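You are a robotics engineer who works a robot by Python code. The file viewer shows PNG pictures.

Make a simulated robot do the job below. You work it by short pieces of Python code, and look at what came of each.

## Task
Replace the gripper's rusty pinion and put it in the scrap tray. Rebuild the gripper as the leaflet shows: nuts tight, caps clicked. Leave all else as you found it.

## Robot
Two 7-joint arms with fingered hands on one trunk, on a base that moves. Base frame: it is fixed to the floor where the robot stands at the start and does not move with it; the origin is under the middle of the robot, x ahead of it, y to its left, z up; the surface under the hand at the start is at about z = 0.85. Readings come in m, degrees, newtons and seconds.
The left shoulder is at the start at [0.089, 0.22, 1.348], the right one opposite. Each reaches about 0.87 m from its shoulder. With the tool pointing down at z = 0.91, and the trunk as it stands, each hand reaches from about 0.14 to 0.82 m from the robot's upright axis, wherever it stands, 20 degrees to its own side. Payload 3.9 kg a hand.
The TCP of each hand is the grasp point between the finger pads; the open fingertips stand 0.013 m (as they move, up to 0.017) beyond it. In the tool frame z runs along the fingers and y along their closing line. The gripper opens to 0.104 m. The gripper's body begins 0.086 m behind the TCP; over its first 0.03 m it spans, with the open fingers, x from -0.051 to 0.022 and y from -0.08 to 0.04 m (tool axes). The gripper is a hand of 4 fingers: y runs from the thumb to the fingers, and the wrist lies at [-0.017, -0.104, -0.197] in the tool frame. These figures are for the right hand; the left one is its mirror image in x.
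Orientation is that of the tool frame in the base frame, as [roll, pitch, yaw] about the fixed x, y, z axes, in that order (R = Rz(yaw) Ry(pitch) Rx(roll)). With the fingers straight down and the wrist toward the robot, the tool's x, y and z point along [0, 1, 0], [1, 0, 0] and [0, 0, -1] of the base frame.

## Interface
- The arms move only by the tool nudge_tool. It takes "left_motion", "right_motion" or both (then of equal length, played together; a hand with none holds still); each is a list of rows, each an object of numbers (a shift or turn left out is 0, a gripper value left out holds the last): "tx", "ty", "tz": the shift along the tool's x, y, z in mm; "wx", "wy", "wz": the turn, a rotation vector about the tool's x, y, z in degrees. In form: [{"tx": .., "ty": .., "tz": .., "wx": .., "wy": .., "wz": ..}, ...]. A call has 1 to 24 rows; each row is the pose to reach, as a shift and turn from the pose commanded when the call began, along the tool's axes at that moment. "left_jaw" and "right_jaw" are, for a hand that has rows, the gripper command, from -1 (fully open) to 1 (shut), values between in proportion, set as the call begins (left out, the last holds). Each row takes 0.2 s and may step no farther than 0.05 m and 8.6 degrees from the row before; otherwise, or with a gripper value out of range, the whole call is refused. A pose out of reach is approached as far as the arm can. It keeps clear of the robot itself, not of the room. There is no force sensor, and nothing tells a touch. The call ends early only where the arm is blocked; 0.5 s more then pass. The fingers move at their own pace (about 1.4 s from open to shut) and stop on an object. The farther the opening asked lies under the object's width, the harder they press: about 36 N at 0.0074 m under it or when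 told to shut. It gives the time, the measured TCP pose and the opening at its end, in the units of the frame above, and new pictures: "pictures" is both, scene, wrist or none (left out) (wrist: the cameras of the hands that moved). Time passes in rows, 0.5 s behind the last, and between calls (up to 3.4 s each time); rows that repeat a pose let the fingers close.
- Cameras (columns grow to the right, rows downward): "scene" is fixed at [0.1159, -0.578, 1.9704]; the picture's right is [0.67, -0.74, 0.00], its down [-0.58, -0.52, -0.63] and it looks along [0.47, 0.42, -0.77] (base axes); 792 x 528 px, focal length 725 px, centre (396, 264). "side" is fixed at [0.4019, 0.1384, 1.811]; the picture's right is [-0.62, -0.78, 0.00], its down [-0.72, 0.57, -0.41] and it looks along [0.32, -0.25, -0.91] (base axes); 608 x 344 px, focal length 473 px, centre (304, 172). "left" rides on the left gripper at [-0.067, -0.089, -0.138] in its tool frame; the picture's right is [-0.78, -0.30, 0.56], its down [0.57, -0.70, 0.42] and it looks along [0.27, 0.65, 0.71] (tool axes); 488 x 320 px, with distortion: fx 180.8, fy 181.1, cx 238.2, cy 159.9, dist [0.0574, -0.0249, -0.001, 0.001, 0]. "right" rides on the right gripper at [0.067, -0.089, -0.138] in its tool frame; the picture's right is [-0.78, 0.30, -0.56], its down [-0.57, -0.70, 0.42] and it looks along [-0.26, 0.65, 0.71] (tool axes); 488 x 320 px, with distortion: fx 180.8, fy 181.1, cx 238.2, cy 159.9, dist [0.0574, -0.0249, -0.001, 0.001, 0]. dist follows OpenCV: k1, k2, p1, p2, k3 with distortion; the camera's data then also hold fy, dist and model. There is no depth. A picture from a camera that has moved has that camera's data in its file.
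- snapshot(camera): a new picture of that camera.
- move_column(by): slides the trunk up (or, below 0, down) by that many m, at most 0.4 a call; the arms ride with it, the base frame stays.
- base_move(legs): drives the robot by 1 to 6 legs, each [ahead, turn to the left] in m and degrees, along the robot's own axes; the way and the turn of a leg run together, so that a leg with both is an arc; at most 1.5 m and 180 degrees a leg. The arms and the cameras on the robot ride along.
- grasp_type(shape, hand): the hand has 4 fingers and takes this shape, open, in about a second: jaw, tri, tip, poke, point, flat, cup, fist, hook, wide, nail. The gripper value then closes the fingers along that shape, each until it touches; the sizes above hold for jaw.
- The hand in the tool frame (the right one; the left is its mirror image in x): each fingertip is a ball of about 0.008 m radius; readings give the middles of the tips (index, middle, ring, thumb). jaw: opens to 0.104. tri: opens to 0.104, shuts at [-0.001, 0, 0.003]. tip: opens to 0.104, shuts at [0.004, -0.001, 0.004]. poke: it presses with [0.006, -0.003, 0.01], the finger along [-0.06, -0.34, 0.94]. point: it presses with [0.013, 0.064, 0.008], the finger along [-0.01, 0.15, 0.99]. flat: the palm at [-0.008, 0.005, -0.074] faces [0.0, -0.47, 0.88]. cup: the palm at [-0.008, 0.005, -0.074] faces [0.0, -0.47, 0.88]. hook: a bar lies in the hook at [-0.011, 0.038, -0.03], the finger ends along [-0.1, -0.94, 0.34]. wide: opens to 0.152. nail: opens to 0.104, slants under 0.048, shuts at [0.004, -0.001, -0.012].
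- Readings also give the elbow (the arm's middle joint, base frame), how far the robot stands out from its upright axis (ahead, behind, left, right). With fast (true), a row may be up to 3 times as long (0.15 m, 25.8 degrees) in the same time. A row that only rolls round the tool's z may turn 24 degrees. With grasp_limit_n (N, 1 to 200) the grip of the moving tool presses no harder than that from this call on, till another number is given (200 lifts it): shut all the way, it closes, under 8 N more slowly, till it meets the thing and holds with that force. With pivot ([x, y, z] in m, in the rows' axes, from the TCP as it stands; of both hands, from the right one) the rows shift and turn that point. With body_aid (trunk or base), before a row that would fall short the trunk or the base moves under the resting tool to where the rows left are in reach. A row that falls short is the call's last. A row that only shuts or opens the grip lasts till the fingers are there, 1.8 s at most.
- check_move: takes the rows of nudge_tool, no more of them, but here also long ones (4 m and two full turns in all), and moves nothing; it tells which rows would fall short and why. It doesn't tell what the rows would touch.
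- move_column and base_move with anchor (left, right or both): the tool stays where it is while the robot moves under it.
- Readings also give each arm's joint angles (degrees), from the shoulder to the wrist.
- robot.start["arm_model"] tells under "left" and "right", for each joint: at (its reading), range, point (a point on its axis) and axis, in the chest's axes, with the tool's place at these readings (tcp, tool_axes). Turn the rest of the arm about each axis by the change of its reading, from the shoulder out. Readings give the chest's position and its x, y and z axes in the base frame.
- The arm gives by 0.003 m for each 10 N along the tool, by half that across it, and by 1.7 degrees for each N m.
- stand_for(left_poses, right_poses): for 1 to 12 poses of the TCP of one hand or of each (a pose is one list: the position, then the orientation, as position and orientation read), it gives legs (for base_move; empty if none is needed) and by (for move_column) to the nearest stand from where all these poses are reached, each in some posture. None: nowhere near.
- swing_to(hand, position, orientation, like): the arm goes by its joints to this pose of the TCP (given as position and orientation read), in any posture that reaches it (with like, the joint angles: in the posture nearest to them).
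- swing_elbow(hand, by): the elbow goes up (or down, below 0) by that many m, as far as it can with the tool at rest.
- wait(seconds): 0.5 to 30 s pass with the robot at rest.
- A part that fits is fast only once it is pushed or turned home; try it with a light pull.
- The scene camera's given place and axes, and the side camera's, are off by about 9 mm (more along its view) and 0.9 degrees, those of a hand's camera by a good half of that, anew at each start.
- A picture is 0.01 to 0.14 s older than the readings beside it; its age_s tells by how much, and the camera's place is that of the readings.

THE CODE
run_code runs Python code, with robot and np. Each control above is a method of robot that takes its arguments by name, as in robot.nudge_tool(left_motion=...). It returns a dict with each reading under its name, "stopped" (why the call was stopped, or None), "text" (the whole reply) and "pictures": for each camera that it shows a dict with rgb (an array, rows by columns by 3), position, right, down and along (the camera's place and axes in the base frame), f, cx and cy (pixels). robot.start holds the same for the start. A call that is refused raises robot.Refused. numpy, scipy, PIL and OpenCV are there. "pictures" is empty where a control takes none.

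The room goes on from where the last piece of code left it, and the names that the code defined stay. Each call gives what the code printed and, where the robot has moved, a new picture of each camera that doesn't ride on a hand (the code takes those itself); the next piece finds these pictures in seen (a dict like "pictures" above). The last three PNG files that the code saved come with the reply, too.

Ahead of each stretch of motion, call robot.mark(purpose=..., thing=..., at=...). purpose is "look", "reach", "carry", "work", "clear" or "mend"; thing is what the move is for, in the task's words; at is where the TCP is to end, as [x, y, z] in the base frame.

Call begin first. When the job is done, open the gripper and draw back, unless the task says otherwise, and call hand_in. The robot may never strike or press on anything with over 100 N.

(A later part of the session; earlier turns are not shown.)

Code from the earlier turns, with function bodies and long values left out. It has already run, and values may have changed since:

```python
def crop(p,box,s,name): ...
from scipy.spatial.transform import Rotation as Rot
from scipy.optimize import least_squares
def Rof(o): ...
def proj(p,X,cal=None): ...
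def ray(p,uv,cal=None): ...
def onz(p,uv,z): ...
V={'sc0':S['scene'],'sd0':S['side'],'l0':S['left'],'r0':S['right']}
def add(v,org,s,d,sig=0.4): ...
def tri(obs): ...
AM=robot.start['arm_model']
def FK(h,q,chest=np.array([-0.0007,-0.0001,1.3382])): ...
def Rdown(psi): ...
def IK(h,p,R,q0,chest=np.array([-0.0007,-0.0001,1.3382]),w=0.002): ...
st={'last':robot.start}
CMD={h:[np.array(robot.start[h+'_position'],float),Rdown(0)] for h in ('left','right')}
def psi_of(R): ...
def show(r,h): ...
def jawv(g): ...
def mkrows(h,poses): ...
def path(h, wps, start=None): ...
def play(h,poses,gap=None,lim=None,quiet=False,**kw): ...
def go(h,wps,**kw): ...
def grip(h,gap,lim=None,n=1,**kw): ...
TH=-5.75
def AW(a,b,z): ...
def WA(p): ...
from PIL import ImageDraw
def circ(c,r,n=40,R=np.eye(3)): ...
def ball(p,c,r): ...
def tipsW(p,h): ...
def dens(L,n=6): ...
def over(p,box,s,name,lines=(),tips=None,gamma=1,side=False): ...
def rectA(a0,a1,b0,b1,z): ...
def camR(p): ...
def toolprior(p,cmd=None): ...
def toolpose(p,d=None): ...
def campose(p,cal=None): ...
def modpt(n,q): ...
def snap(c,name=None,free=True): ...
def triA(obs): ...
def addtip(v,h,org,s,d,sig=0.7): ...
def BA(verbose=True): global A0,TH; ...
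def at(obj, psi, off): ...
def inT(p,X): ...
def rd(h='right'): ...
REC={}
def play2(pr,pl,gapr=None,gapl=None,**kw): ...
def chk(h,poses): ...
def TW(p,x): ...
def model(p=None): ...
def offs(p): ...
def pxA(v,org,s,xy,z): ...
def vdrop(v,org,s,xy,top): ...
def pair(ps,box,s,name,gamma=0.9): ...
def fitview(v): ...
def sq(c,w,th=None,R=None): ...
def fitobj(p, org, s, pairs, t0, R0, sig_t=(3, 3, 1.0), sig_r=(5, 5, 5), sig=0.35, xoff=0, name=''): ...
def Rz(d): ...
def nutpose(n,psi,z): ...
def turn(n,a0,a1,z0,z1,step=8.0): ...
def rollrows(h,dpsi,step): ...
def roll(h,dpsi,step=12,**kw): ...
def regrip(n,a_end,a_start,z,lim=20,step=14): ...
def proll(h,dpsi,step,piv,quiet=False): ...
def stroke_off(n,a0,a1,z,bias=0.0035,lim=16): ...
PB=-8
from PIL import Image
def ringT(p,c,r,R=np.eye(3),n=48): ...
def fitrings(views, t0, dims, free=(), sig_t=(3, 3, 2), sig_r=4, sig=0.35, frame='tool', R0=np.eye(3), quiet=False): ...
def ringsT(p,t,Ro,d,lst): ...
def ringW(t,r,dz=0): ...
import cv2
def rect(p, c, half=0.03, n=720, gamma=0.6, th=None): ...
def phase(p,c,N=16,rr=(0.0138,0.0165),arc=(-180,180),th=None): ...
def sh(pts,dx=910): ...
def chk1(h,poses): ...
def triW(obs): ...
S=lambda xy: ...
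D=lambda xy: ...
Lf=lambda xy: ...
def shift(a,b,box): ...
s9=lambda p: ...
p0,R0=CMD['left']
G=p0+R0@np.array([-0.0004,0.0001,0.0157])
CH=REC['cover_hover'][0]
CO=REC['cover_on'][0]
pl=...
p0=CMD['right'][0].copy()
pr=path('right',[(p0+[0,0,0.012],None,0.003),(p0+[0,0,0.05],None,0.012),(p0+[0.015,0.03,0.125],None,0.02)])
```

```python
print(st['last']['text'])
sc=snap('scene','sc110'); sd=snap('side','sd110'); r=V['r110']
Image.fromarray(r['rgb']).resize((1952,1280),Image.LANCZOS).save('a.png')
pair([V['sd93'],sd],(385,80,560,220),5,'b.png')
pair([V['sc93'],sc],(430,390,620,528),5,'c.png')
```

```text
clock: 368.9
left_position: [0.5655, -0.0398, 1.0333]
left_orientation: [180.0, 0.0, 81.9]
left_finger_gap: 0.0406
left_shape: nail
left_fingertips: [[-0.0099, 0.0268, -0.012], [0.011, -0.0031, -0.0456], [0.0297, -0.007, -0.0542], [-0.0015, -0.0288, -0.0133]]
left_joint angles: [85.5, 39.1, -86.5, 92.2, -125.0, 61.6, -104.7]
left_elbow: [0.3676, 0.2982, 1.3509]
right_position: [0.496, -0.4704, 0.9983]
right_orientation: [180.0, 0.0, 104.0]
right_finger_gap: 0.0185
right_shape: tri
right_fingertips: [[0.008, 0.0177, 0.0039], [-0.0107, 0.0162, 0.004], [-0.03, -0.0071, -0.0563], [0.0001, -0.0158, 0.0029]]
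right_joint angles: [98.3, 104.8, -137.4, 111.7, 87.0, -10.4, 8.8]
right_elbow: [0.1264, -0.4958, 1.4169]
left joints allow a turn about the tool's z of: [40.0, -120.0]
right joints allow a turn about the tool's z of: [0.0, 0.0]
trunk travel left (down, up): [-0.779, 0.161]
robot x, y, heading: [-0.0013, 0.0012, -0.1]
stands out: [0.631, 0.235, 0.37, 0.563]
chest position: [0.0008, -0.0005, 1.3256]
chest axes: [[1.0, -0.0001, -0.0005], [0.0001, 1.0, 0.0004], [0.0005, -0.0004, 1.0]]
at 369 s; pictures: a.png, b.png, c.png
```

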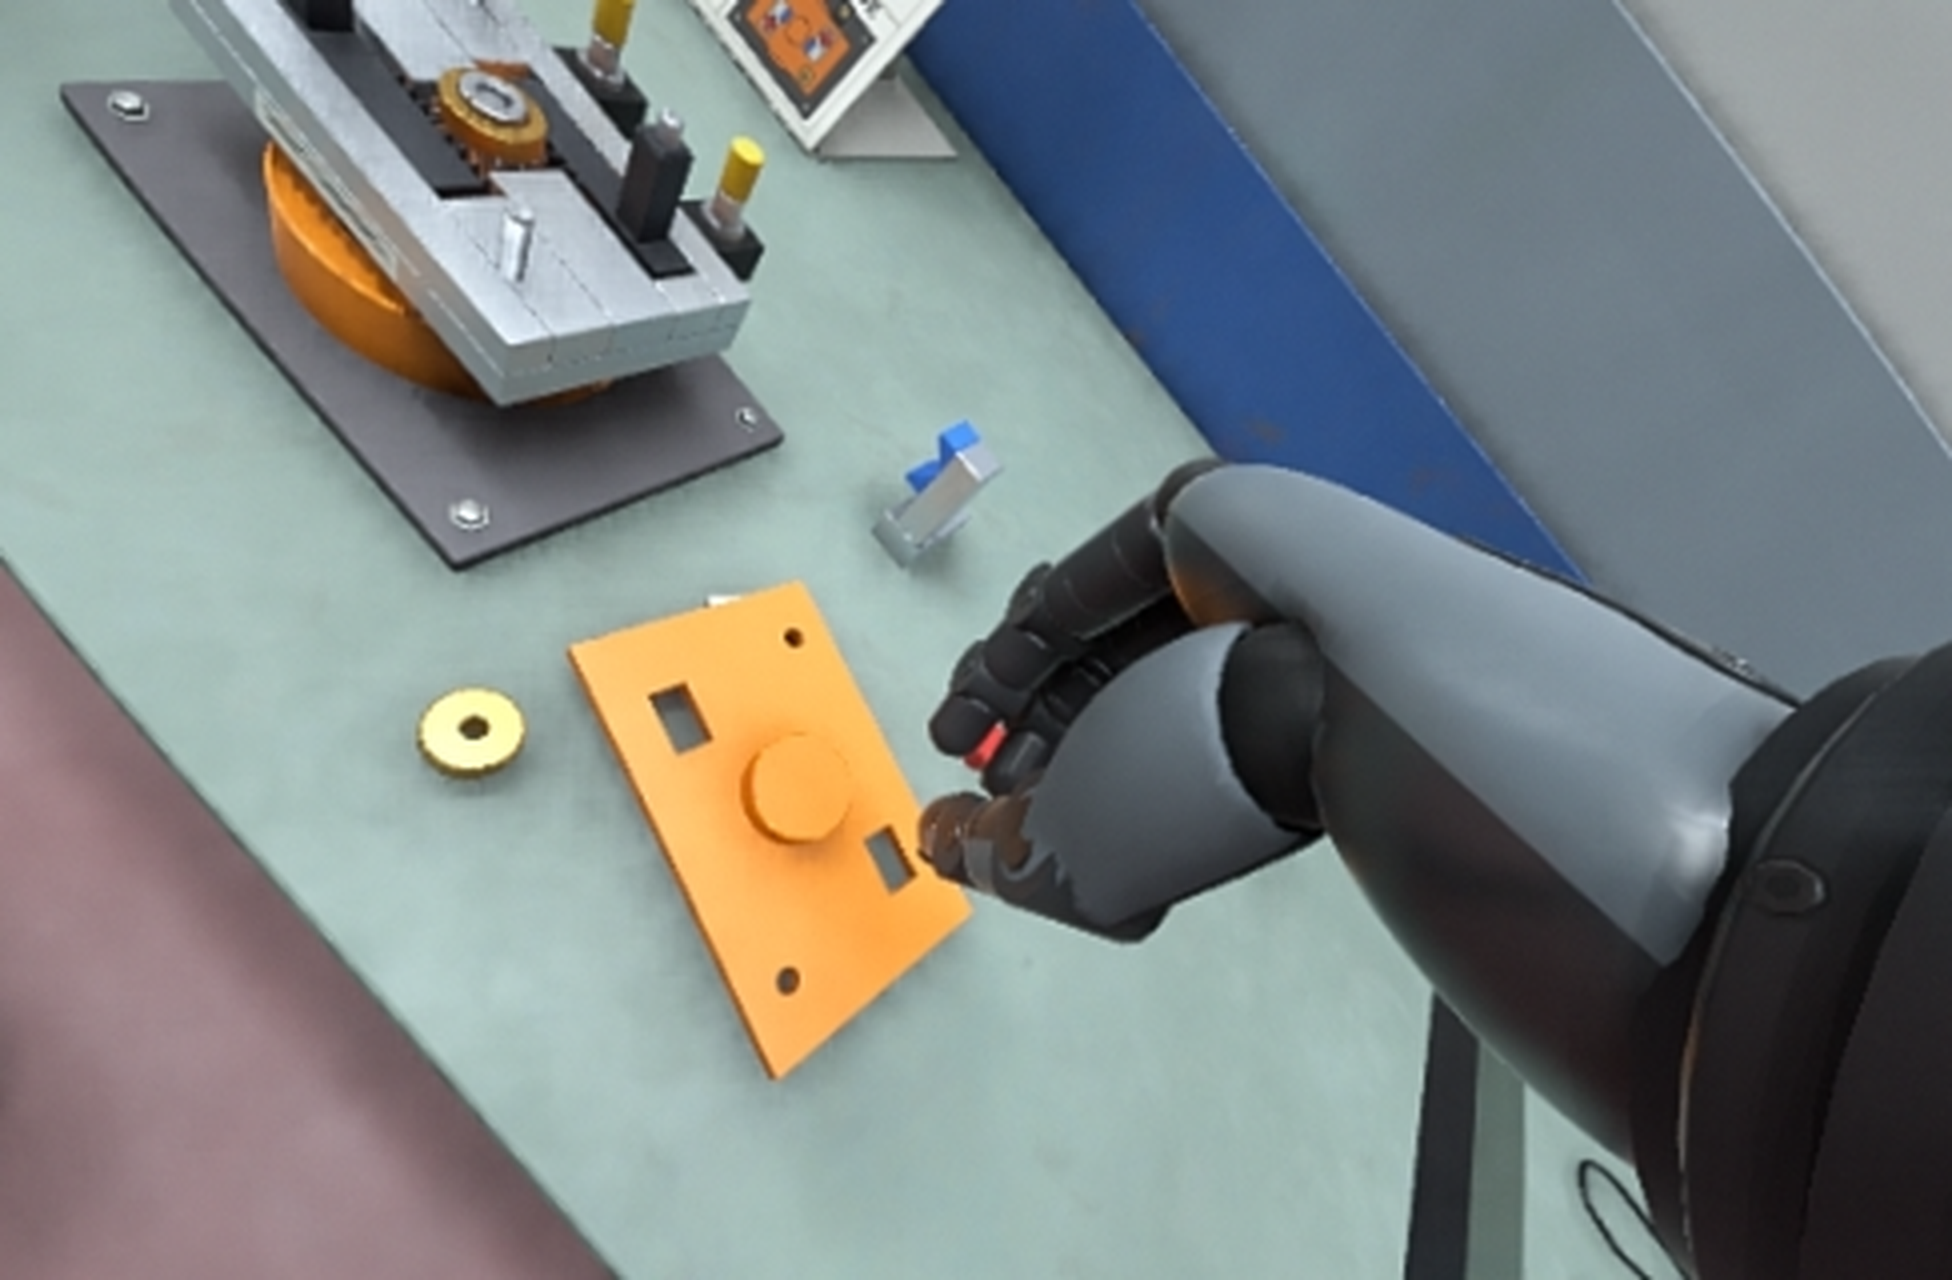

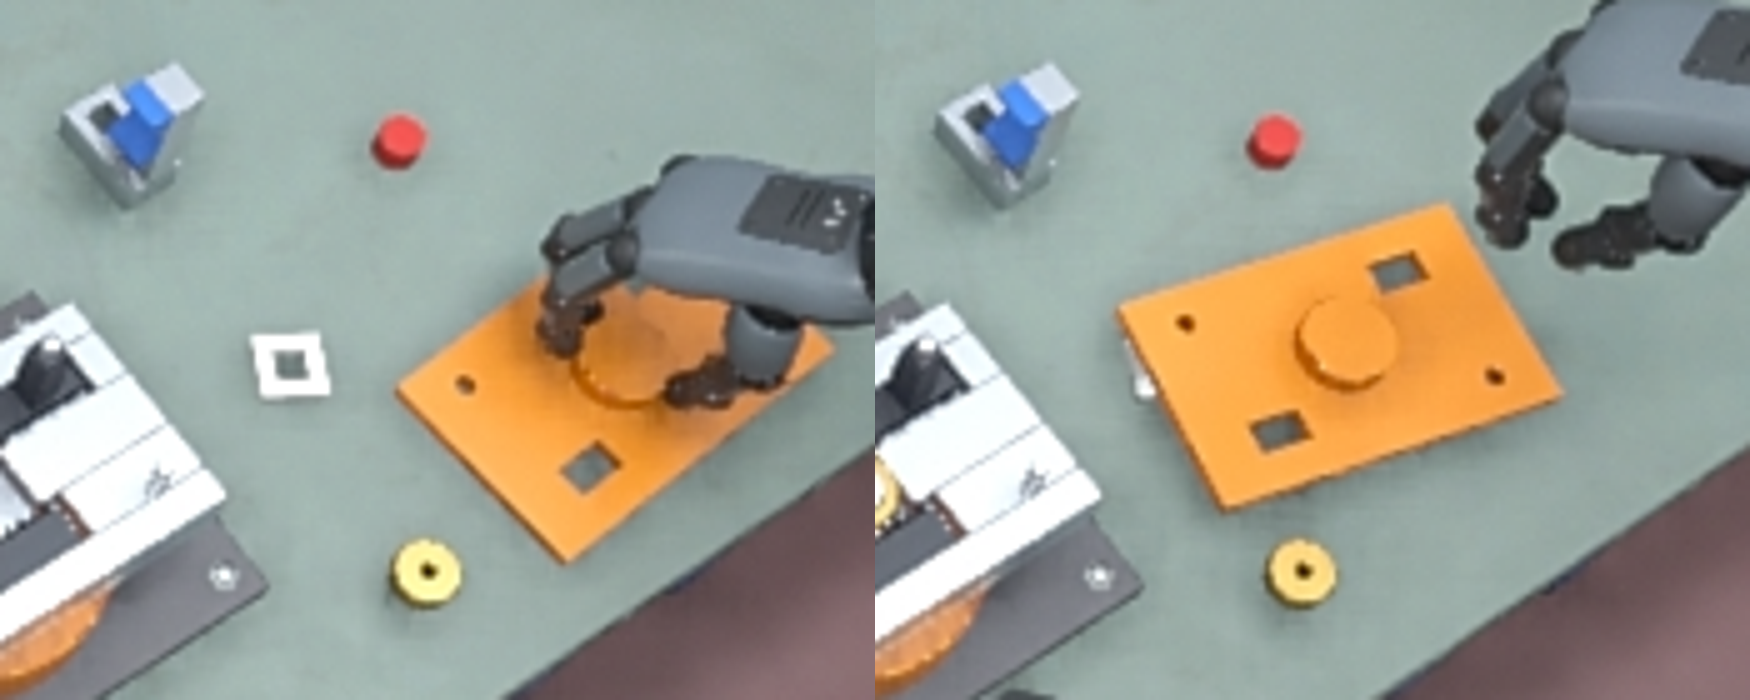

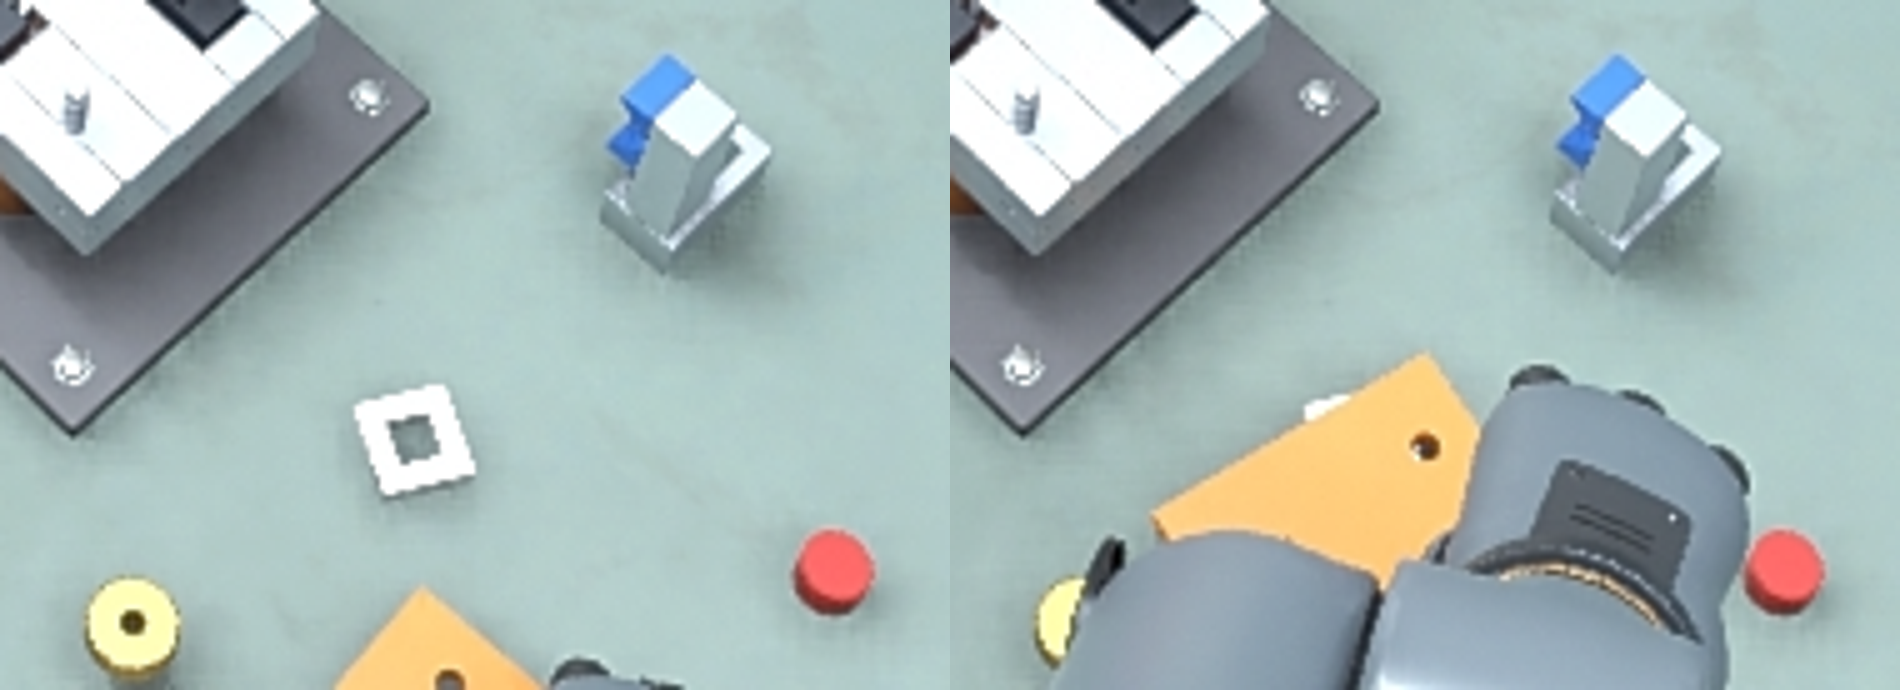

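```python
for v in ['r72','r75','r77','r78','l79','l80','l81','l83','l86','l88','l90','l92','l95','l97','l101','l103','l105','l107','l109','l110']:
    P,R,T=V[v]['right_']; print(v,np.round(P*1000,1),np.round(T*1000,1).tolist())
print(AM['right']['range'])
r=V['r110']
crop(r,(135,135,255,280),8,'a.png'); crop(V['sd110'],(425,112,530,190),12,'b.png')
```

```text
r72 [ 592.3 -204.4  956.3] [[9.6, 26.4, 3.8], [-10.6, 27.1, 3.5], [-30.3, -7.1, -54.4], [0.3, -29.3, 3.1]]
r75 [ 592.4 -204.3 1012.9] [[8.8, 24.7, 4.5], [-10.6, 24.6, 4.7], [-30.3, -4.5, -64.7], [-1.0, -27.1, 3.1]]
r77 [ 480.5 -500.5  881.7] [[8.8, 24.7, 4.5], [-10.6, 24.6, 4.7], [-30.3, -4.5, -64.7], [-1.0, -27.1, 3.1]]
r78 [ 480.3 -500.2  872.6] [[8.4, 23.9, 4.4], [-10.6, 24.6, 4.7], [-30.3, -4.5, -64.7], [-1.1, -26.8, 3.4]]
l79 [ 480.3 -500.4  872.9] [[8.5, 25.1, 4.5], [-10.6, 24.6, 4.7], [-30.1, -3.8, -64.1], [-0.2, -27.3, 3.0]]
l80 [ 480.3 -500.2  872.9] [[8.5, 25.1, 4.5], [-10.6, 24.6, 4.7], [-30.1, -3.8, -64.1], [-0.2, -27.3, 3.0]]
l81 [ 480.3 -500.2  873. ] [[8.5, 25.1, 4.5], [-10.6, 24.6, 4.7], [-30.1, -3.8, -64.1], [-0.2, -27.3, 3.0]]
l83 [ 480.3 -500.3  873. ] [[8.5, 25.1, 4.5], [-10.6, 24.6, 4.7], [-30.1, -3.8, -64.1], [-0.2, -27.3, 3.0]]
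l86 [ 480.3 -500.4  873. ] [[8.5, 25.1, 4.5], [-10.6, 24.6, 4.7], [-30.1, -3.8, -64.1], [-0.2, -27.3, 3.0]]
l88 [ 480.3 -500.2  873.1] [[8.5, 25.1, 4.5], [-10.6, 24.6, 4.7], [-30.1, -3.8, -64.1], [-0.7, -26.8, 3.1]]
l90 [ 480.4 -500.4  873.1] [[8.9, 23.8, 4.0], [-10.6, 24.6, 4.7], [-30.1, -3.8, -64.1], [-0.7, -26.8, 3.1]]
l92 [ 480.  -501.   873.6] [[9.5, 24.0, 3.9], [-10.6, 24.6, 4.7], [-30.1, -3.8, -64.1], [-0.1, -27.5, 2.5]]
l95 [ 479.8 -500.9  873.8] [[10.4, 23.2, 4.3], [-10.6, 24.6, 4.7], [-30.1, -3.8, -64.1], [0.2, -27.4, 3.3]]
l97 [ 480.  -501.3  873.6] [[9.1, 23.6, 3.7], [-10.6, 24.6, 4.7], [-30.1, -3.8, -64.1], [0.2, -27.4, 3.3]]
l101 [ 479.7 -501.1  873.7] [[8.9, 24.4, 3.9], [-10.6, 24.6, 4.7], [-30.1, -3.8, -64.1], [0.2, -27.4, 3.3]]
l103 [ 479.8 -501.   874. ] [[8.5, 25.6, 3.4], [-11.5, 25.1, 4.1], [-30.1, -3.8, -64.1], [0.2, -27.4, 3.3]]
l105 [ 479.8 -501.   874. ] [[8.5, 23.7, 3.8], [-11.5, 25.1, 4.1], [-30.1, -3.8, -64.1], [0.2, -27.4, 3.3]]
l107 [ 479.9 -501.3  873.7] [[9.4, 24.8, 2.6], [-11.5, 25.1, 4.1], [-30.1, -3.8, -64.1], [0.2, -27.4, 3.3]]
l109 [ 479.7 -501.1  874. ] [[9.3, 24.7, 4.4], [-11.5, 25.1, 4.1], [-30.1, -3.8, -64.1], [0.2, -27.4, 3.3]]
l110 [ 496.  -470.4  998.3] [[8.0, 17.7, 3.9], [-10.7, 16.2, 4.0], [-30.0, -7.1, -56.3], [0.1, -15.8, 2.9]]
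[[-66.0, 170.0], [-23.0, 147.0], [-147.0, 147.0], [2.0, 144.0], [-164.0, 164.0], [-115.0, 115.0], [-172.0, 172.0]]
at 369 s; pictures: a.png, b.png
```

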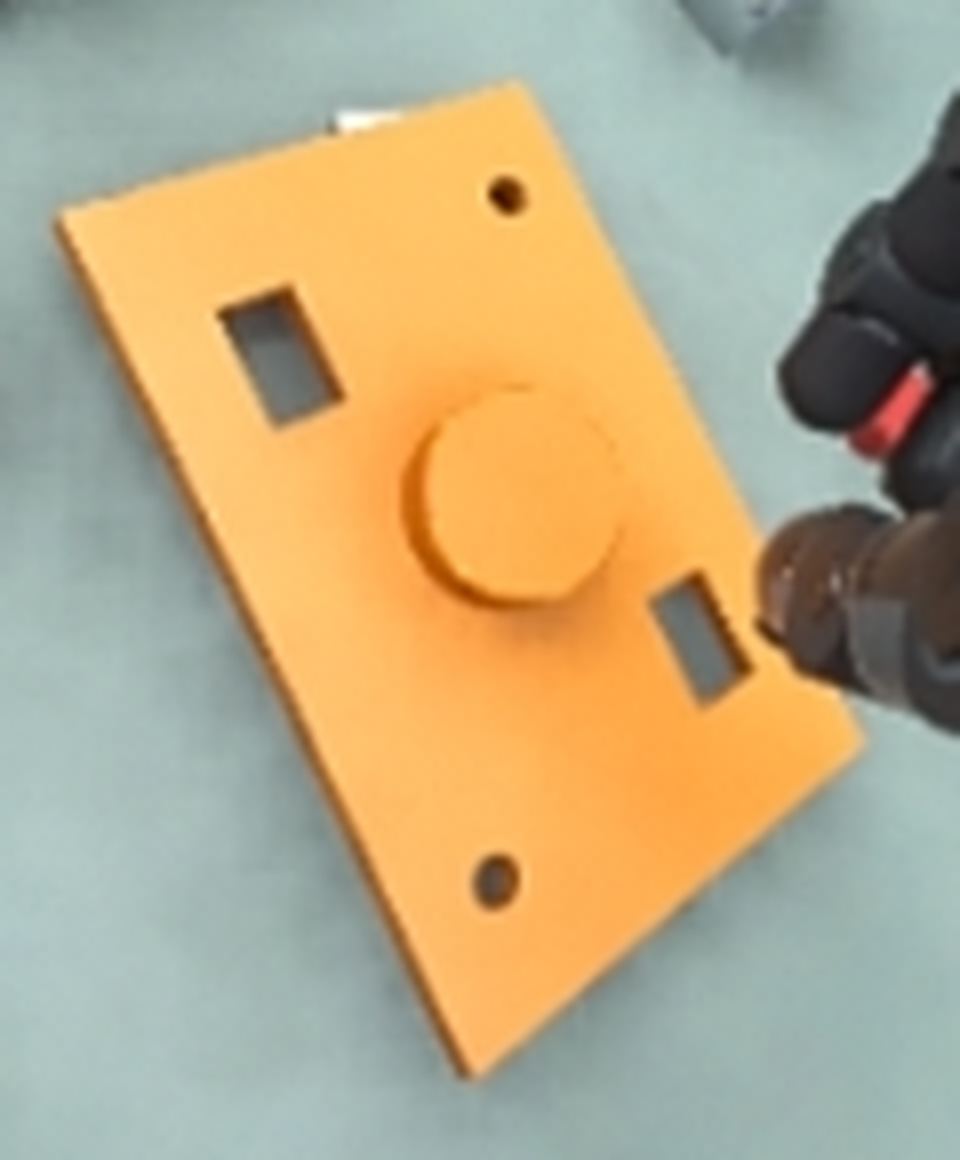

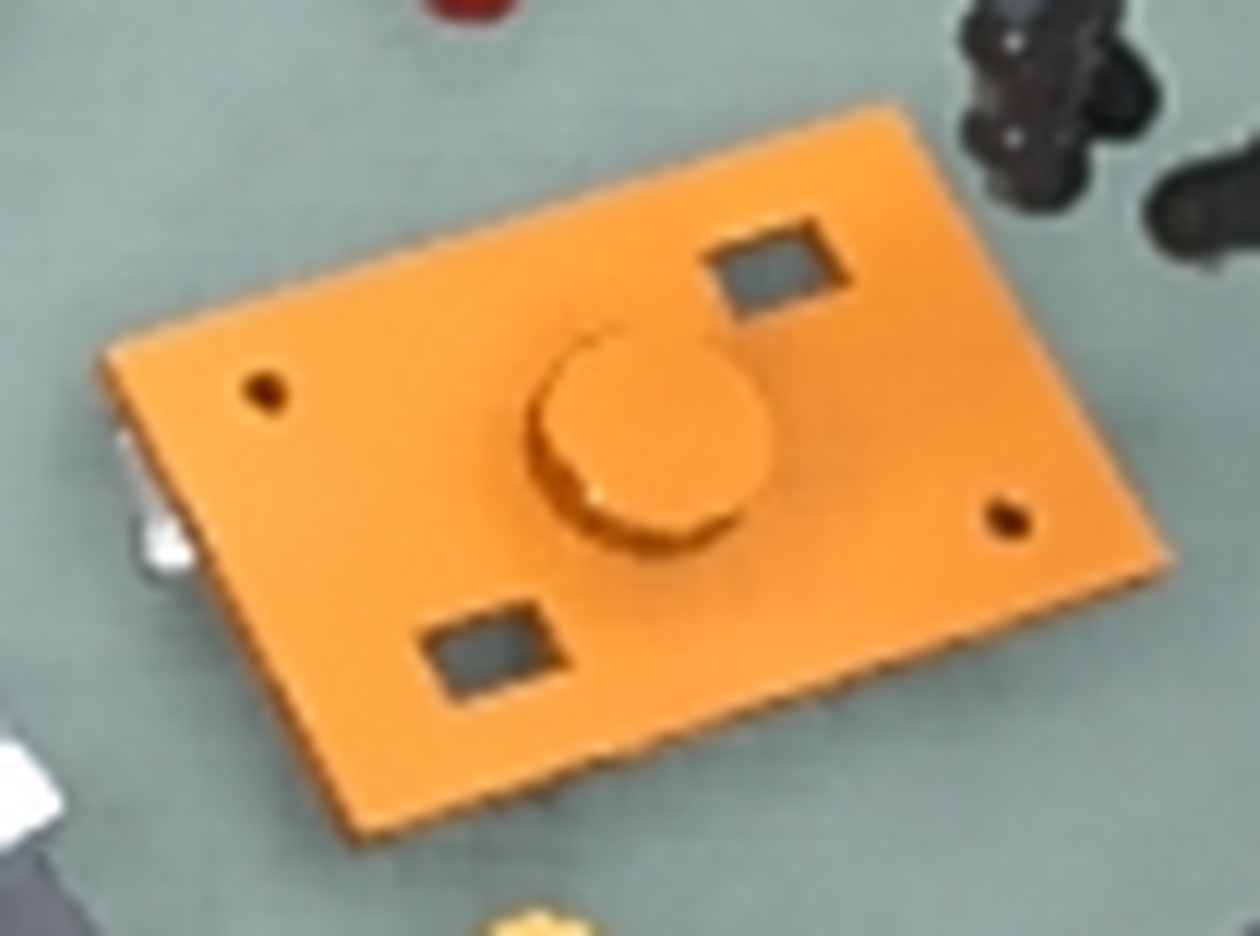

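```python
add('r110',(0,0),4,dict(bNL=(61,88),tNL=(127,103),bNR=(457,564),tNR=(468,512),bFR=(783,434),tFR=(746,415),nutR=(519,213),sR=(746,150)),0.5)
fitview('r110'); print(offs(V['r110'])*1000)
CM=dict(FL=(52,85.1,0),NL=(-52,85.1,0),NR=(-52,-85.1,0),FR=(52,-85.1,0),hL=(34.2,60.1,0),hR=(-34.2,-60.1,0))
def fitcover(obs,x0,sig=0.4,pri=None,quiet=False):
    # world pose of the cover's top face centre: x,y,z (mm), tilt rotvec (deg), yaw (deg)
    def RR(x): return Rot.from_rotvec(np.radians([x[3],x[4],0])).as_matrix()@Rot.from_euler('z',x[5],degrees=True).as_matrix()
    def f(x):
        out=[]
        for v,org,s,d,sg in obs:
            for k,xy in d.items(): out.append((proj(V[v],(x[:3]+RR(x)@np.array(CM[k]))/1000)-(np.array(org)+np.array(xy)/s))/sg)
        out=np.concatenate(out)
        return out if pri is None else np.concatenate([out,(x-np.array(x0))/np.array(pri)])
    so=least_squares(f,np.array(x0,float)); sd=np.sqrt(np.diag(np.linalg.inv(so.jac.T@so.jac)))
    if not quiet: print('cover',np.round(so.x,2),'sd',np.round(sd,2),'res',np.round(so.fun,1))
    return so.x,RR(so.x)
o1=('r110',(135,135),8,dict(FL=(522,80),NL=(57,213),NR=(475,1082),FR=(868,743),hL=(507,195),hR=(497,881)),0.4)
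o2=('sd110',(425,112),12,dict(FL=(102,355),NL=(360,835),NR=(1172,558),FR=(893,100),hL=(265,391),hR=(1008,519)),0.8)
xc,Rc=fitcover([o1],[530,-460,860,0,0,-25])
xc,Rc=fitcover([o1,o2],[530,-460,860,0,0,-25])
print([np.round(xc[:3]+Rc@np.array(CM[k]),1) for k in CM])
print(AM['right']['at'],AM['left']['at'])
p,R,pts=FK('right',[98.3,104.8,-137.4,111.7,87,-10.4,8.8]); print(pts)
m=AM['right']; print('flange axis in tool',np.array(m['tool_axes'])@np.array(m['axis'][6]))
```

```text
r110 d [-0.1 -0.5  0.1] [-0.03  0.   -0.02] rms 0.86
[-0.2833 -0.5336  1.0426]
cover [ 527.76 -452.79  861.91    2.49   -1.23  -18.65] sd [0.4  0.36 0.88 0.75 0.69 0.3 ] res [-0.2 -0.2 -0.1  0.   0.2 -0.2  0.   0.3  0.2  0.1 -0.1  0. ]
cover [ 528.   -452.8   861.47    2.48   -1.21  -18.63] sd [0.34 0.32 0.74 0.59 0.62 0.25] res [-0.3 -0.1  0.1  0.2  0.2 -0.6 -0.2  0.1  0.1  0.2 -0.1 -0.3  0.4 -0.5  0.3  0.2  0.4  0.6  0.4  0.   0.3  0.2  0.3  0.2]
[array([ 604.4, -388.9,  865.9]), array([ 505.9, -355.6,  865.2]), array([ 451.6, -516.7,  857.1]), array([ 550.1, -550. ,  857.7]), array([ 579.6, -406.8,  864.6]), array([ 476.4, -498.8,  858.4])]
[-18.68, 38.55, 5.51, 143.75, 29.56, -82.7, 23.17] [64.29, 46.14, -53.82, 95.18, -133.13, 78.67, -122.1]
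[[ 0.0691 -0.1536  1.3383]
 [ 0.0895 -0.2162  1.3608]
 [ 0.0931 -0.2988  1.3869]
 [ 0.1245 -0.4963  1.4298]
 [ 0.2111 -0.5022  1.3573]
 [ 0.3967 -0.512   1.2057]
 [ 0.4287 -0.5041  1.1617]]
flange axis in tool [-0.      0.6018  0.7987]
at 369 s; pictures: none, as the robot has not moved
```

```python
CHEST=np.array([0.0008,-0.0005,1.3256])
def jac(h,q):
    p,R,_=FK(h,q,CHEST); J=[]
    for i in range(7):
        d=np.zeros(7); d[i]=0.01; p2,R2,_=FK(h,np.array(q)+d,CHEST); J.append(np.concatenate([(p2-p),Rot.from_matrix(R2@R.T).as_rotvec()])/0.01)
    return p,R,np.array(J).T
def sim(h,q,poses,sub=4):
    q=np.array(q,float); out=[]; p0,R0,_=FK(h,q,CHEST)
    for P,R in poses:
        rv=Rot.from_matrix(R0.T@R).as_rotvec()
        for k in range(1,sub+1):
            Pk=p0+(P-p0)*k/sub; Rk=R0@Rot.from_rotvec(rv*k/sub).as_matrix()
            for _ in range(2):
                p,Rr,J=jac(h,q); e=np.concatenate([Pk-p,Rot.from_matrix(Rk@Rr.T).as_rotvec()]); q=q+np.linalg.pinv(J,rcond=1e-4)@e
        out.append(q.copy()); p0,R0=P,R
    return np.array(out)
s0=(np.array([0.48,-0.5,0.8716]),Rdown(14))
pr=path('right',[(s0[0]+[0,0,0.012],None,0.003),(s0[0]+[0,0,0.05],None,0.012),(s0[0]+[0.015,0.03,0.125],None,0.02)],start=s0)
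print(np.round(sim('right',[54.7,90.4,-108,95.7,89.6,3.5,4.2],pr)))
qn=[98.3,104.8,-137.4,111.7,87,-10.4,8.8]
for pg in (1.3,-18.7,31.3,56.3):
    g=np.array([0.528,-0.453,0.875]); ph=pg+12.7
    pr=path('right',[(g+[0,0,0.04],pg,0.03),(g,pg,0.02),(g+[0,0,0.03],pg,0.03),([0.545,-0.40,0.96],pg+4,0.03),([0.56,-0.34,1.013],pg+8,0.03),(CH,ph,0.03),(CO,ph,0.03)])
    Q=sim('right',qn,pr); print('psi',pg); print(np.round(Q[::2]))
```

```text
[[  55.   91. -108.   97.   89.    3.    5.]
 [  56.   92. -108.   97.   88.    3.    6.]
 [  56.   92. -109.   98.   87.    3.    7.]
 [  57.   93. -109.   98.   86.    3.    8.]
 [  59.   94. -112.   99.   82.    3.   12.]
 [  63.   95. -116.  100.   77.    3.   17.]
 [  68.   96. -121.  101.   73.    4.   21.]
 [  73.   97. -127.  102.   69.    4.   26.]
 [  80.   98. -132.  104.   65.    3.   30.]
 [  89.   99. -141.  105.   61.    3.   34.]
 [ 100.   99. -151.  106.   58.    3.   38.]
 [ 111.   98. -162.  107.   56.    3.   42.]
 [ 121.   97. -171.  109.   55.    3.   44.]]
psi 1.3
[[  76.  101. -122.  108.   44.   -5.   53.]
 [  44.   91.  -92.   99.   20.  -11.   81.]
 [  35.   85.  -85.   92.   13.  -10.   85.]
 [  48.   91.  -94.  101.   22.  -13.   79.]
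 [  59.   93. -100.  108.   32.  -17.   71.]
 [  66.   94. -101.  114.   41.  -23.   64.]
 [  70.   91. -100.  117.   43.  -28.   64.]
 [  71.   84.  -99.  117.   41.  -33.   67.]
 [  72.   76.  -97.  115.   41.  -37.   70.]
 [  65.   71.  -97.  108.   31.  -34.   75.]]
psi -18.7
[[  75.  103. -122.  109.   35.   -7.   65.]
 [  55.   95. -104.  105.   15.  -19.   98.]
 [  51.   88. -101.  100.   12.  -26.  108.]
 [  52.   89. -102.  101.   13.  -26.  107.]
 [  59.   91. -103.  108.   21.  -31.   99.]
 [  65.   92. -103.  114.   27.  -35.   93.]
 [  70.   91. -102.  119.   34.  -41.   88.]
 [  72.   85. -101.  119.   34.  -46.   90.]
 [  73.   77. -100.  118.   35.  -50.   92.]
 [  71.   70. -100.  113.   32.  -51.   95.]]
psi 31.3
[[  89.   98. -128.  105.  115.  -10.  -20.]
 [  63.   88.  -99.   89.  141.  -20.  -56.]
 [  56.   82.  -95.   83.  145.  -19.  -62.]
 [  67.   87. -103.   92.  138.  -19.  -52.]
 [  78.   89. -110.   99.  129.  -18.  -41.]
 [  88.   89. -116.  105.  121.  -19.  -31.]
 [  95.   85. -121.  108.  113.  -18.  -20.]
 [ 100.   77. -127.  109.  105.  -13.   -6.]
 [ 106.   67. -134.  108.   98.   -7.    8.]
 [ 107.   51. -148.  102.  106.   10.    9.]]
psi 56.3
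[[  92.  101. -129.  106.  119.  -13.  -25.]
 [  74.   94. -108.   93.  147.  -25.  -63.]
 [  65.   85.  -99.   80.  154.  -37.  -82.]
 [  60.   78.  -95.   69.  155.  -43.  -91.]
 [  61.   79.  -96.   71.  155.  -43.  -90.]
 [  68.   82.  -98.   80.  150.  -42.  -83.]
 [  75.   83. -101.   87.  146.  -42.  -76.]
 [  81.   84. -102.   92.  142.  -42.  -69.]
 [  84.   79. -103.   94.  138.  -38.  -63.]
 [  87.   72. -104.   95.  136.  -36.  -57.]
 [  84.   66. -104.   92.  135.  -33.  -57.]]
at 369 s; pictures: none, as the robot has not moved
```

```python
PC=14; COFF=np.array([-0.0012,0.0,0.0])
Rrel=Rot.from_euler('z',TH,degrees=True).as_matrix().T@Rdown(PC)     # tool in the cover's frame
RG=Rc@Rrel; nrm=Rc[:,2]
GC=xc[:3]/1000+nrm*0.0130-RG@COFF-np.array([0,-0.0003,0.0003])
print(GC,psi_of(RG))
robot.mark(purpose='mend',thing='cover',at=[float(x) for x in GC])
pr=path('right',[(GC+nrm*0.06+[-0.005,-0.003,0],RG,0.014),(GC+nrm*0.02,RG,0.008)])
pl=path('left',[([0.52,0.27,1.10],0,0.03)])
print(len(pr),len(pl),chk1('right',pr),chk1('left',pl))
play2(pr,pl,gapr=0.054)
r=snap('right','r111')
Image.fromarray(r['rgb']).resize((1952,1280),Image.LANCZOS).save('a.png')
def coverlines(x,R,boss=True):
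    W=lambda q:(x[:3]+R@np.array(q))/1000
    L=[[W(CM[k]) for k in('FL','NL','NR','FR','FL')]]
    L=[np.concatenate([np.linspace(a,b,12) for a,b in zip(L[0][:-1],L[0][1:])])]
    L+=[circ(W(CM[k]),0.0046,R=R) for k in('hL','hR')]
    if boss: L+=[circ(W((0,0,9.8)),0.021,R=R),circ(W((0,0,0)),0.021,R=R)]
    return L
over(r,(120,110,290,320),5,'b.png',coverlines(xc,Rc),tips='right',side=True)
```

```text
[ 0.5277 -0.4519  0.8742] 1.2766072679648102
11 11 every row is in reach every row is in reach
t 372.2 right pos [ 0.5281 -0.4522  0.8958] psi 1.6 | err mm [0.8 0.5 1.6] deg [-0.2  0.1  0.3] gap 0.0527 stopped None
   tips [[9.4, 33.6, 4.2], [-10.9, 35.5, 4.6], [-29.6, -7.4, -54.3], [-0.5, -36.3, 3.2]] q [33.5, 88.2, -81.5, 94.6, 17.6, -7.6, 81.6]
t 372.2 left pos [0.5202 0.27   1.0995] psi -0.0 | err mm [ 0.2  0.  -0.5] deg [ 0.2 -0.1 -0. ] gap 0.0406 stopped None
   tips [[-9.9, 26.8, -12.0], [11.0, -3.1, -45.6], [29.7, -7.0, -54.2], [-1.5, -28.8, -13.3]] q [80.2, 97.8, -87.8, 117.7, -109.4, 45.8, -130.5]
at 372 s; pictures: scene, side, a.png, b.png
```

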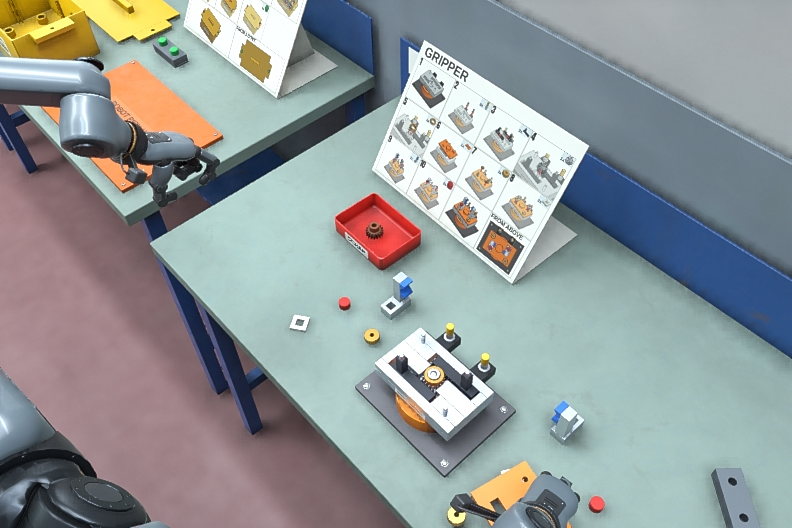

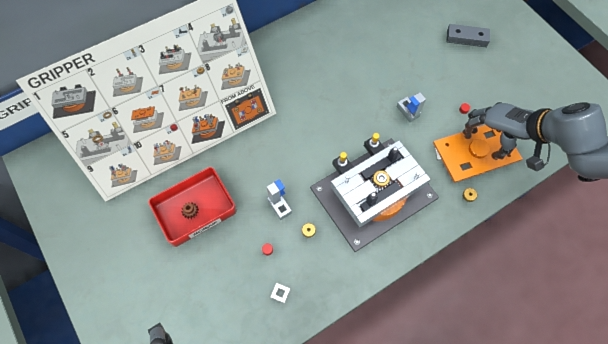

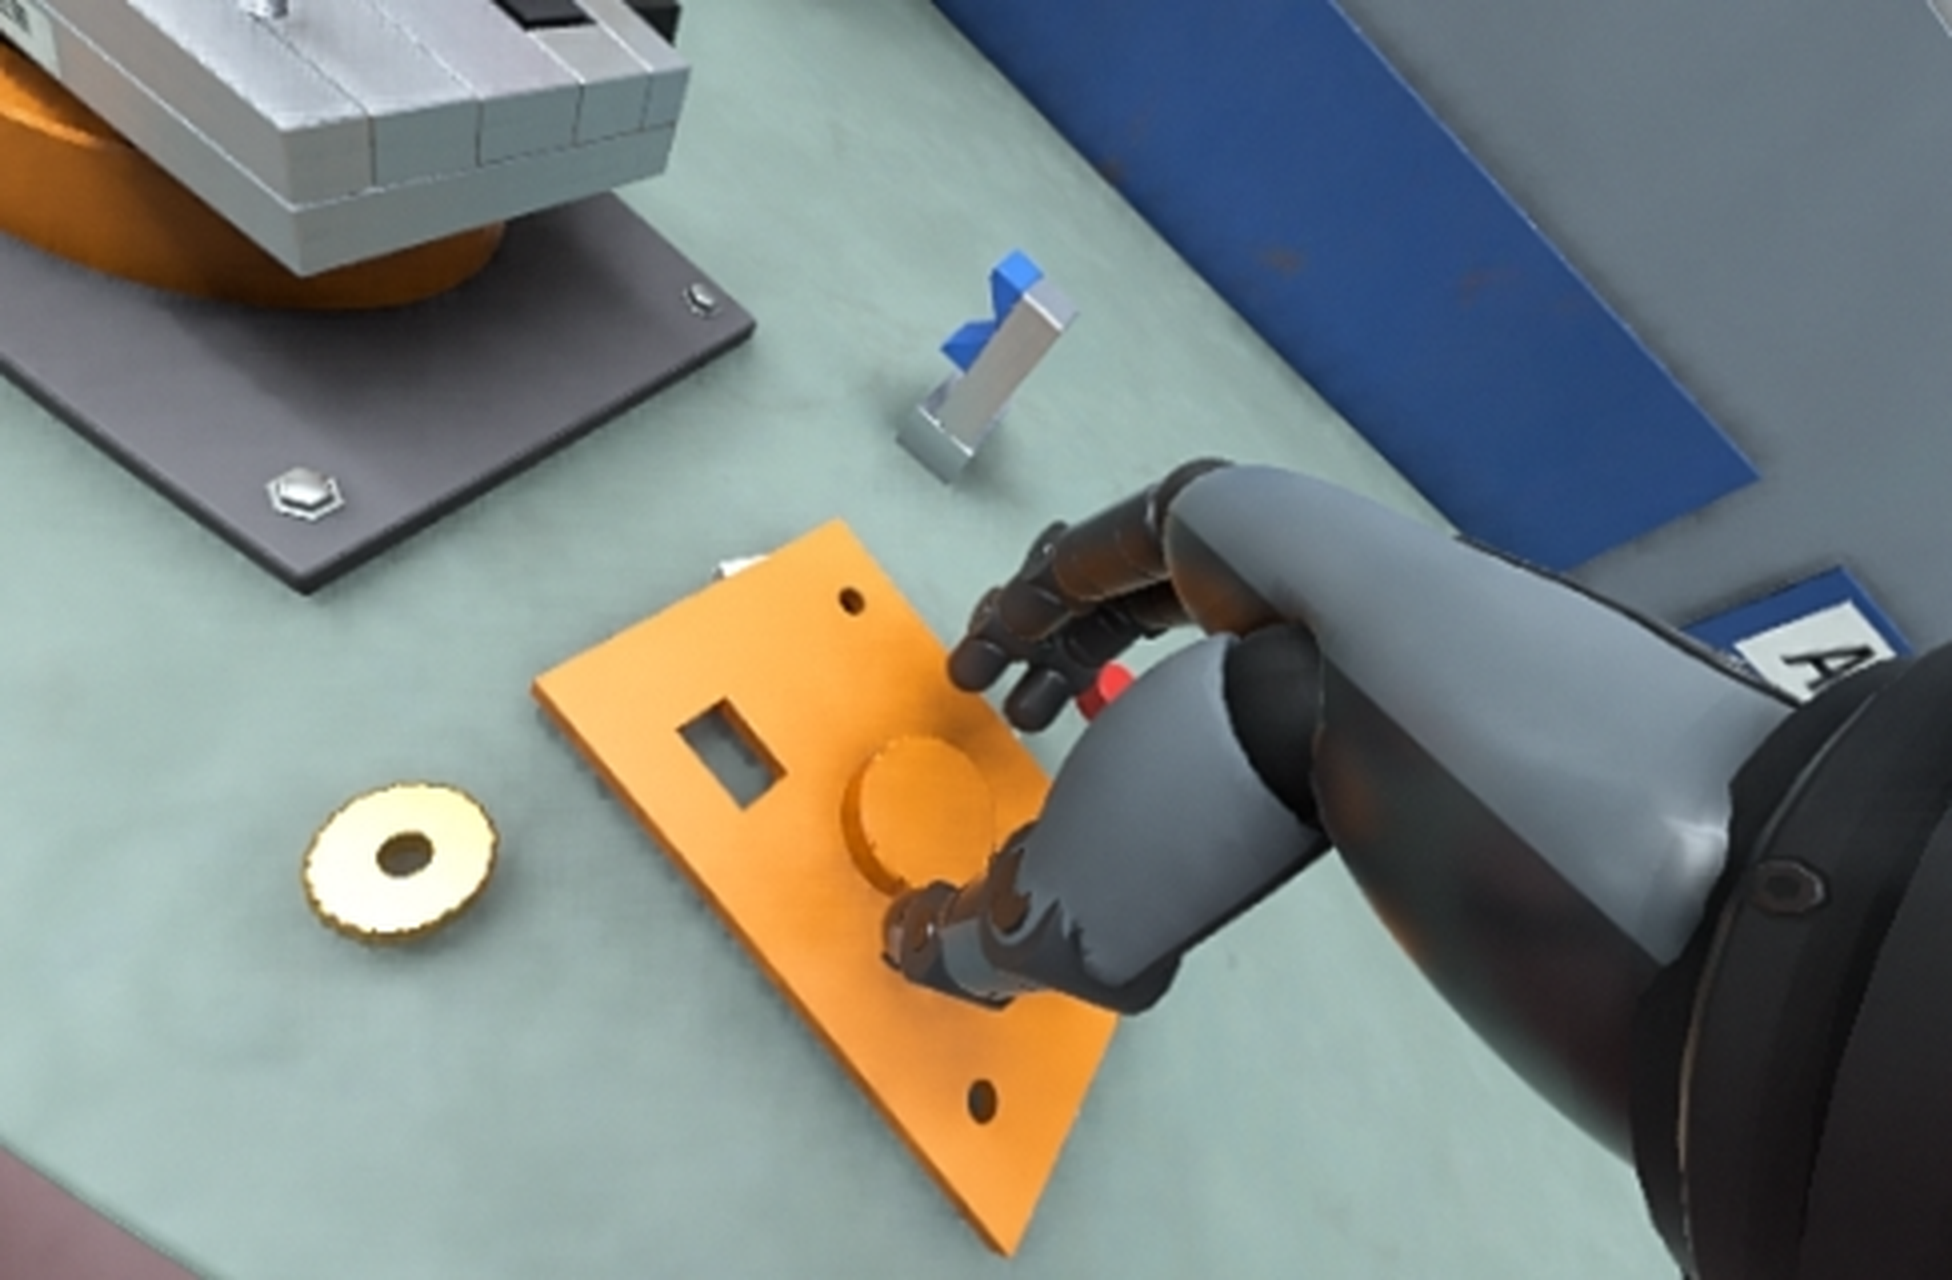

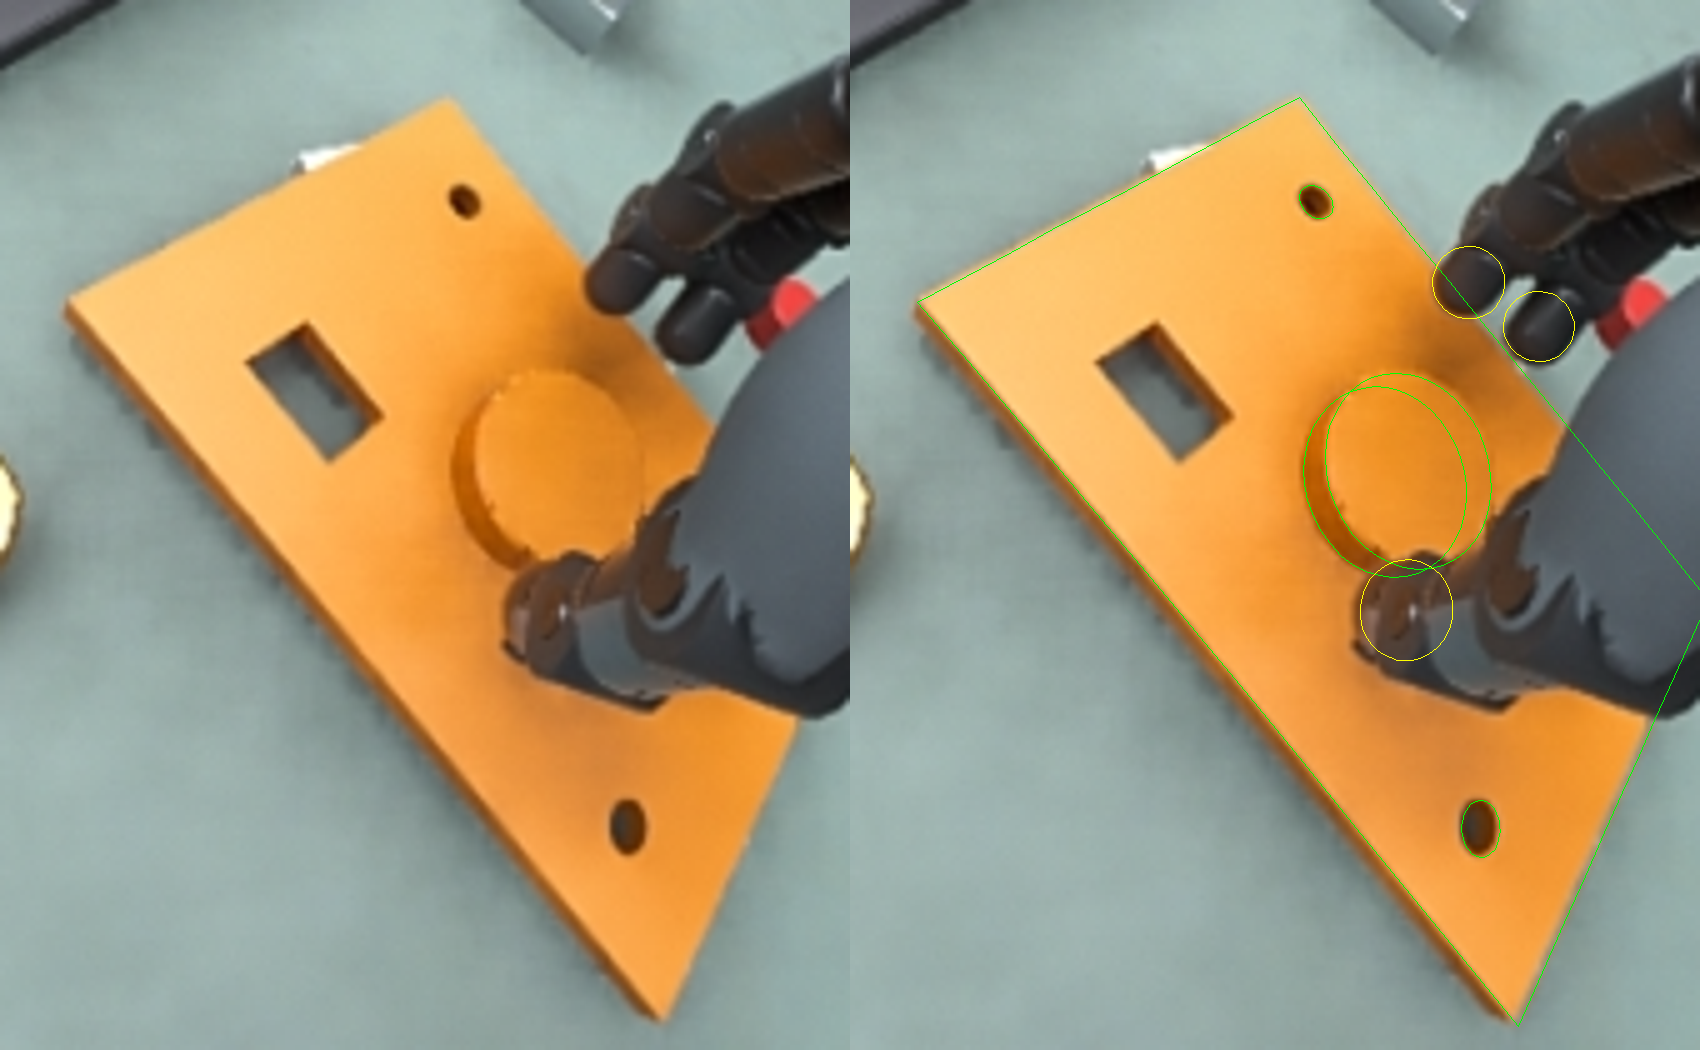

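```python
def seg(a,b,n=10,t0=0.05,t1=0.95):
    a,b=np.array(a,float),np.array(b,float); return [(a+(b-a)*t,(b-a)/np.linalg.norm(b-a)) for t in np.linspace(t0,t1,n)]
def arc(c,r,a0=0,a1=360,n=12):
    return [(np.array(c,float)+r*np.array([np.cos(a),np.sin(a),0]),np.array([-np.sin(a),np.cos(a),0])) for a in np.radians(np.linspace(a0,a1,n,endpoint=(a1-a0)<360))]
def edgefit(p,E,t0,R0,frame='tool',sig_t=(3,3,3),sig_r=(3,3,3),rng=(2.5,1.5,1.2),sig=0.4,file=None,box=None,s=5,quiet=False,gamma=0.8):
    # E: list of (point,tangent) in the object's frame (mm); pose t0 (mm), R0 in the tool (or world) frame
    P,R=toolpose(p) if frame=='tool' else (np.zeros(3),np.eye(3))
    M=np.array([e[0] for e in E]); T=np.array([e[1] for e in E]); img=cv2.GaussianBlur(p['rgb'].astype(np.float32),(0,0),0.5)
    def pose(x): return np.array(t0,float)+x[:3],Rot.from_rotvec(np.radians(x[3:])).as_matrix()@R0
    def pr(x,Mm): t,Ro=pose(x); return proj(p,((Mm@Ro.T+t)/1000)@R.T+P)
    x=np.zeros(6)
    for rg in rng:
        uv=pr(x,M); tg=pr(x,M+0.5*T)-uv; n=np.stack([tg[:,1],-tg[:,0]],1); n/=np.linalg.norm(n,axis=1)[:,None]
        ds=np.arange(-rg-0.5,rg+0.51,0.1); S=(uv[:,None,:]+ds[None,:,None]*n[:,None,:]-0.5).astype(np.float32)
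        c=cv2.remap(img,S[...,0],S[...,1],cv2.INTER_CUBIC); g=np.linalg.norm(c[:,10:]-c[:,:-10],axis=2); dd=ds[5:-5]
        k=g.argmax(1); ok=(g.max(1)>10)&(k>0)&(k<len(dd)-1); tgt=uv+dd[k][:,None]*n
        f=lambda x:np.concatenate([(((pr(x,M)-tgt)*n).sum(1)/sig)[ok],x[:3]/np.array(sig_t),x[3:]/np.array(sig_r)])
        so=least_squares(f,x,loss='soft_l1'); x=so.x
    t,Ro=pose(x); sd=np.sqrt(np.diag(np.linalg.pinv(so.jac.T@so.jac)))
    if not quiet: print('t',np.round(t,2),'drot',np.round(x[3:],2),'sd',np.round(sd,2),'n',ok.sum(),'/',len(ok),'rms px %.2f'%(sig*np.sqrt(np.mean(so.fun[:-6]**2))))
    if file:
        im=Image.fromarray((255*(p['rgb']/255.)**gamma).astype(np.uint8)).crop(box); im=im.resize((im.width*s,im.height*s),Image.BICUBIC); d=ImageDraw.Draw(im)
        for q,o_,t_ in zip(pr(x,M),ok,tgt):
            a=(q-box[:2])*s; b=(t_-box[:2])*s; d.ellipse([a[0]-2,a[1]-2,a[0]+2,a[1]+2],fill=(0,255,0) if o_ else (255,0,255)); d.point(tuple(b),fill=(0,0,255))
        im.save(file)
    return t,Ro
# cover model, top face z=0, z up
ECOV=seg(CM['FL'],CM['NL'],14)+seg(CM['NL'],CM['NR'],20,0.03,0.9)+seg(CM['NR'],CM['FR'],7,0.05,0.35)+seg(CM['FL'],CM['FR'],6,0.02,0.2)+arc(CM['hL'],4.6,n=10)+arc(CM['hR'],4.6,n=10)
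def cov_in_tool(v,t0,file=None,**kw):
    R0=Rrel.T
    t,Ro=edgefit(V[v],ECOV,t0,R0,file=file,box=(120,110,290,320),**kw); return t,Ro
CIT={}
CIT['r111']=cov_in_tool('r111',inT(V['r111'],xc[:3]/1000),'a.png')
for v in ['r72','r73','r74','r75','r77','r78']: print(v,end=' '); CIT[v]=cov_in_tool(v,[-1.5,0.4,15.3],'b.png' if v=='r72' else None)
```

```text
t [-1.71 -0.19 34.22] drot [-0.08  0.38  0.29] sd [0.16 0.17 0.19 0.25 0.53 0.18] n 67 / 67 rms px 0.20
r72 t [-2.03 -0.49 14.06] drot [ 0.3   1.35 -0.42] sd [0.16 0.2  0.18 0.24 0.49 0.18] n 62 / 67 rms px 0.34
r73 t [-1.66 -0.3  14.49] drot [-0.42  1.57 -0.67] sd [0.17 0.21 0.19 0.25 0.52 0.18] n 62 / 67 rms px 0.31
r74 t [-1.37  0.15 15.21] drot [-0.49  0.89 -0.78] sd [0.15 0.17 0.16 0.22 0.46 0.17] n 65 / 67 rms px 0.17
r75 t [-1.54  0.04 15.3 ] drot [-0.12  0.39 -1.69] sd [0.15 0.16 0.16 0.23 0.48 0.17] n 66 / 67 rms px 0.20
r77 t [-1.59 -0.02 15.63] drot [ 0.04  1.45 -2.57] sd [0.14 0.17 0.17 0.23 0.46 0.17] n 67 / 67 rms px 0.16
r78 t [-1.95 -0.   15.21] drot [-0.06 -0.06 -2.75] sd [0.14 0.16 0.16 0.23 0.45 0.16] n 67 / 67 rms px 0.18
at 372 s; pictures: a.png, b.png
```

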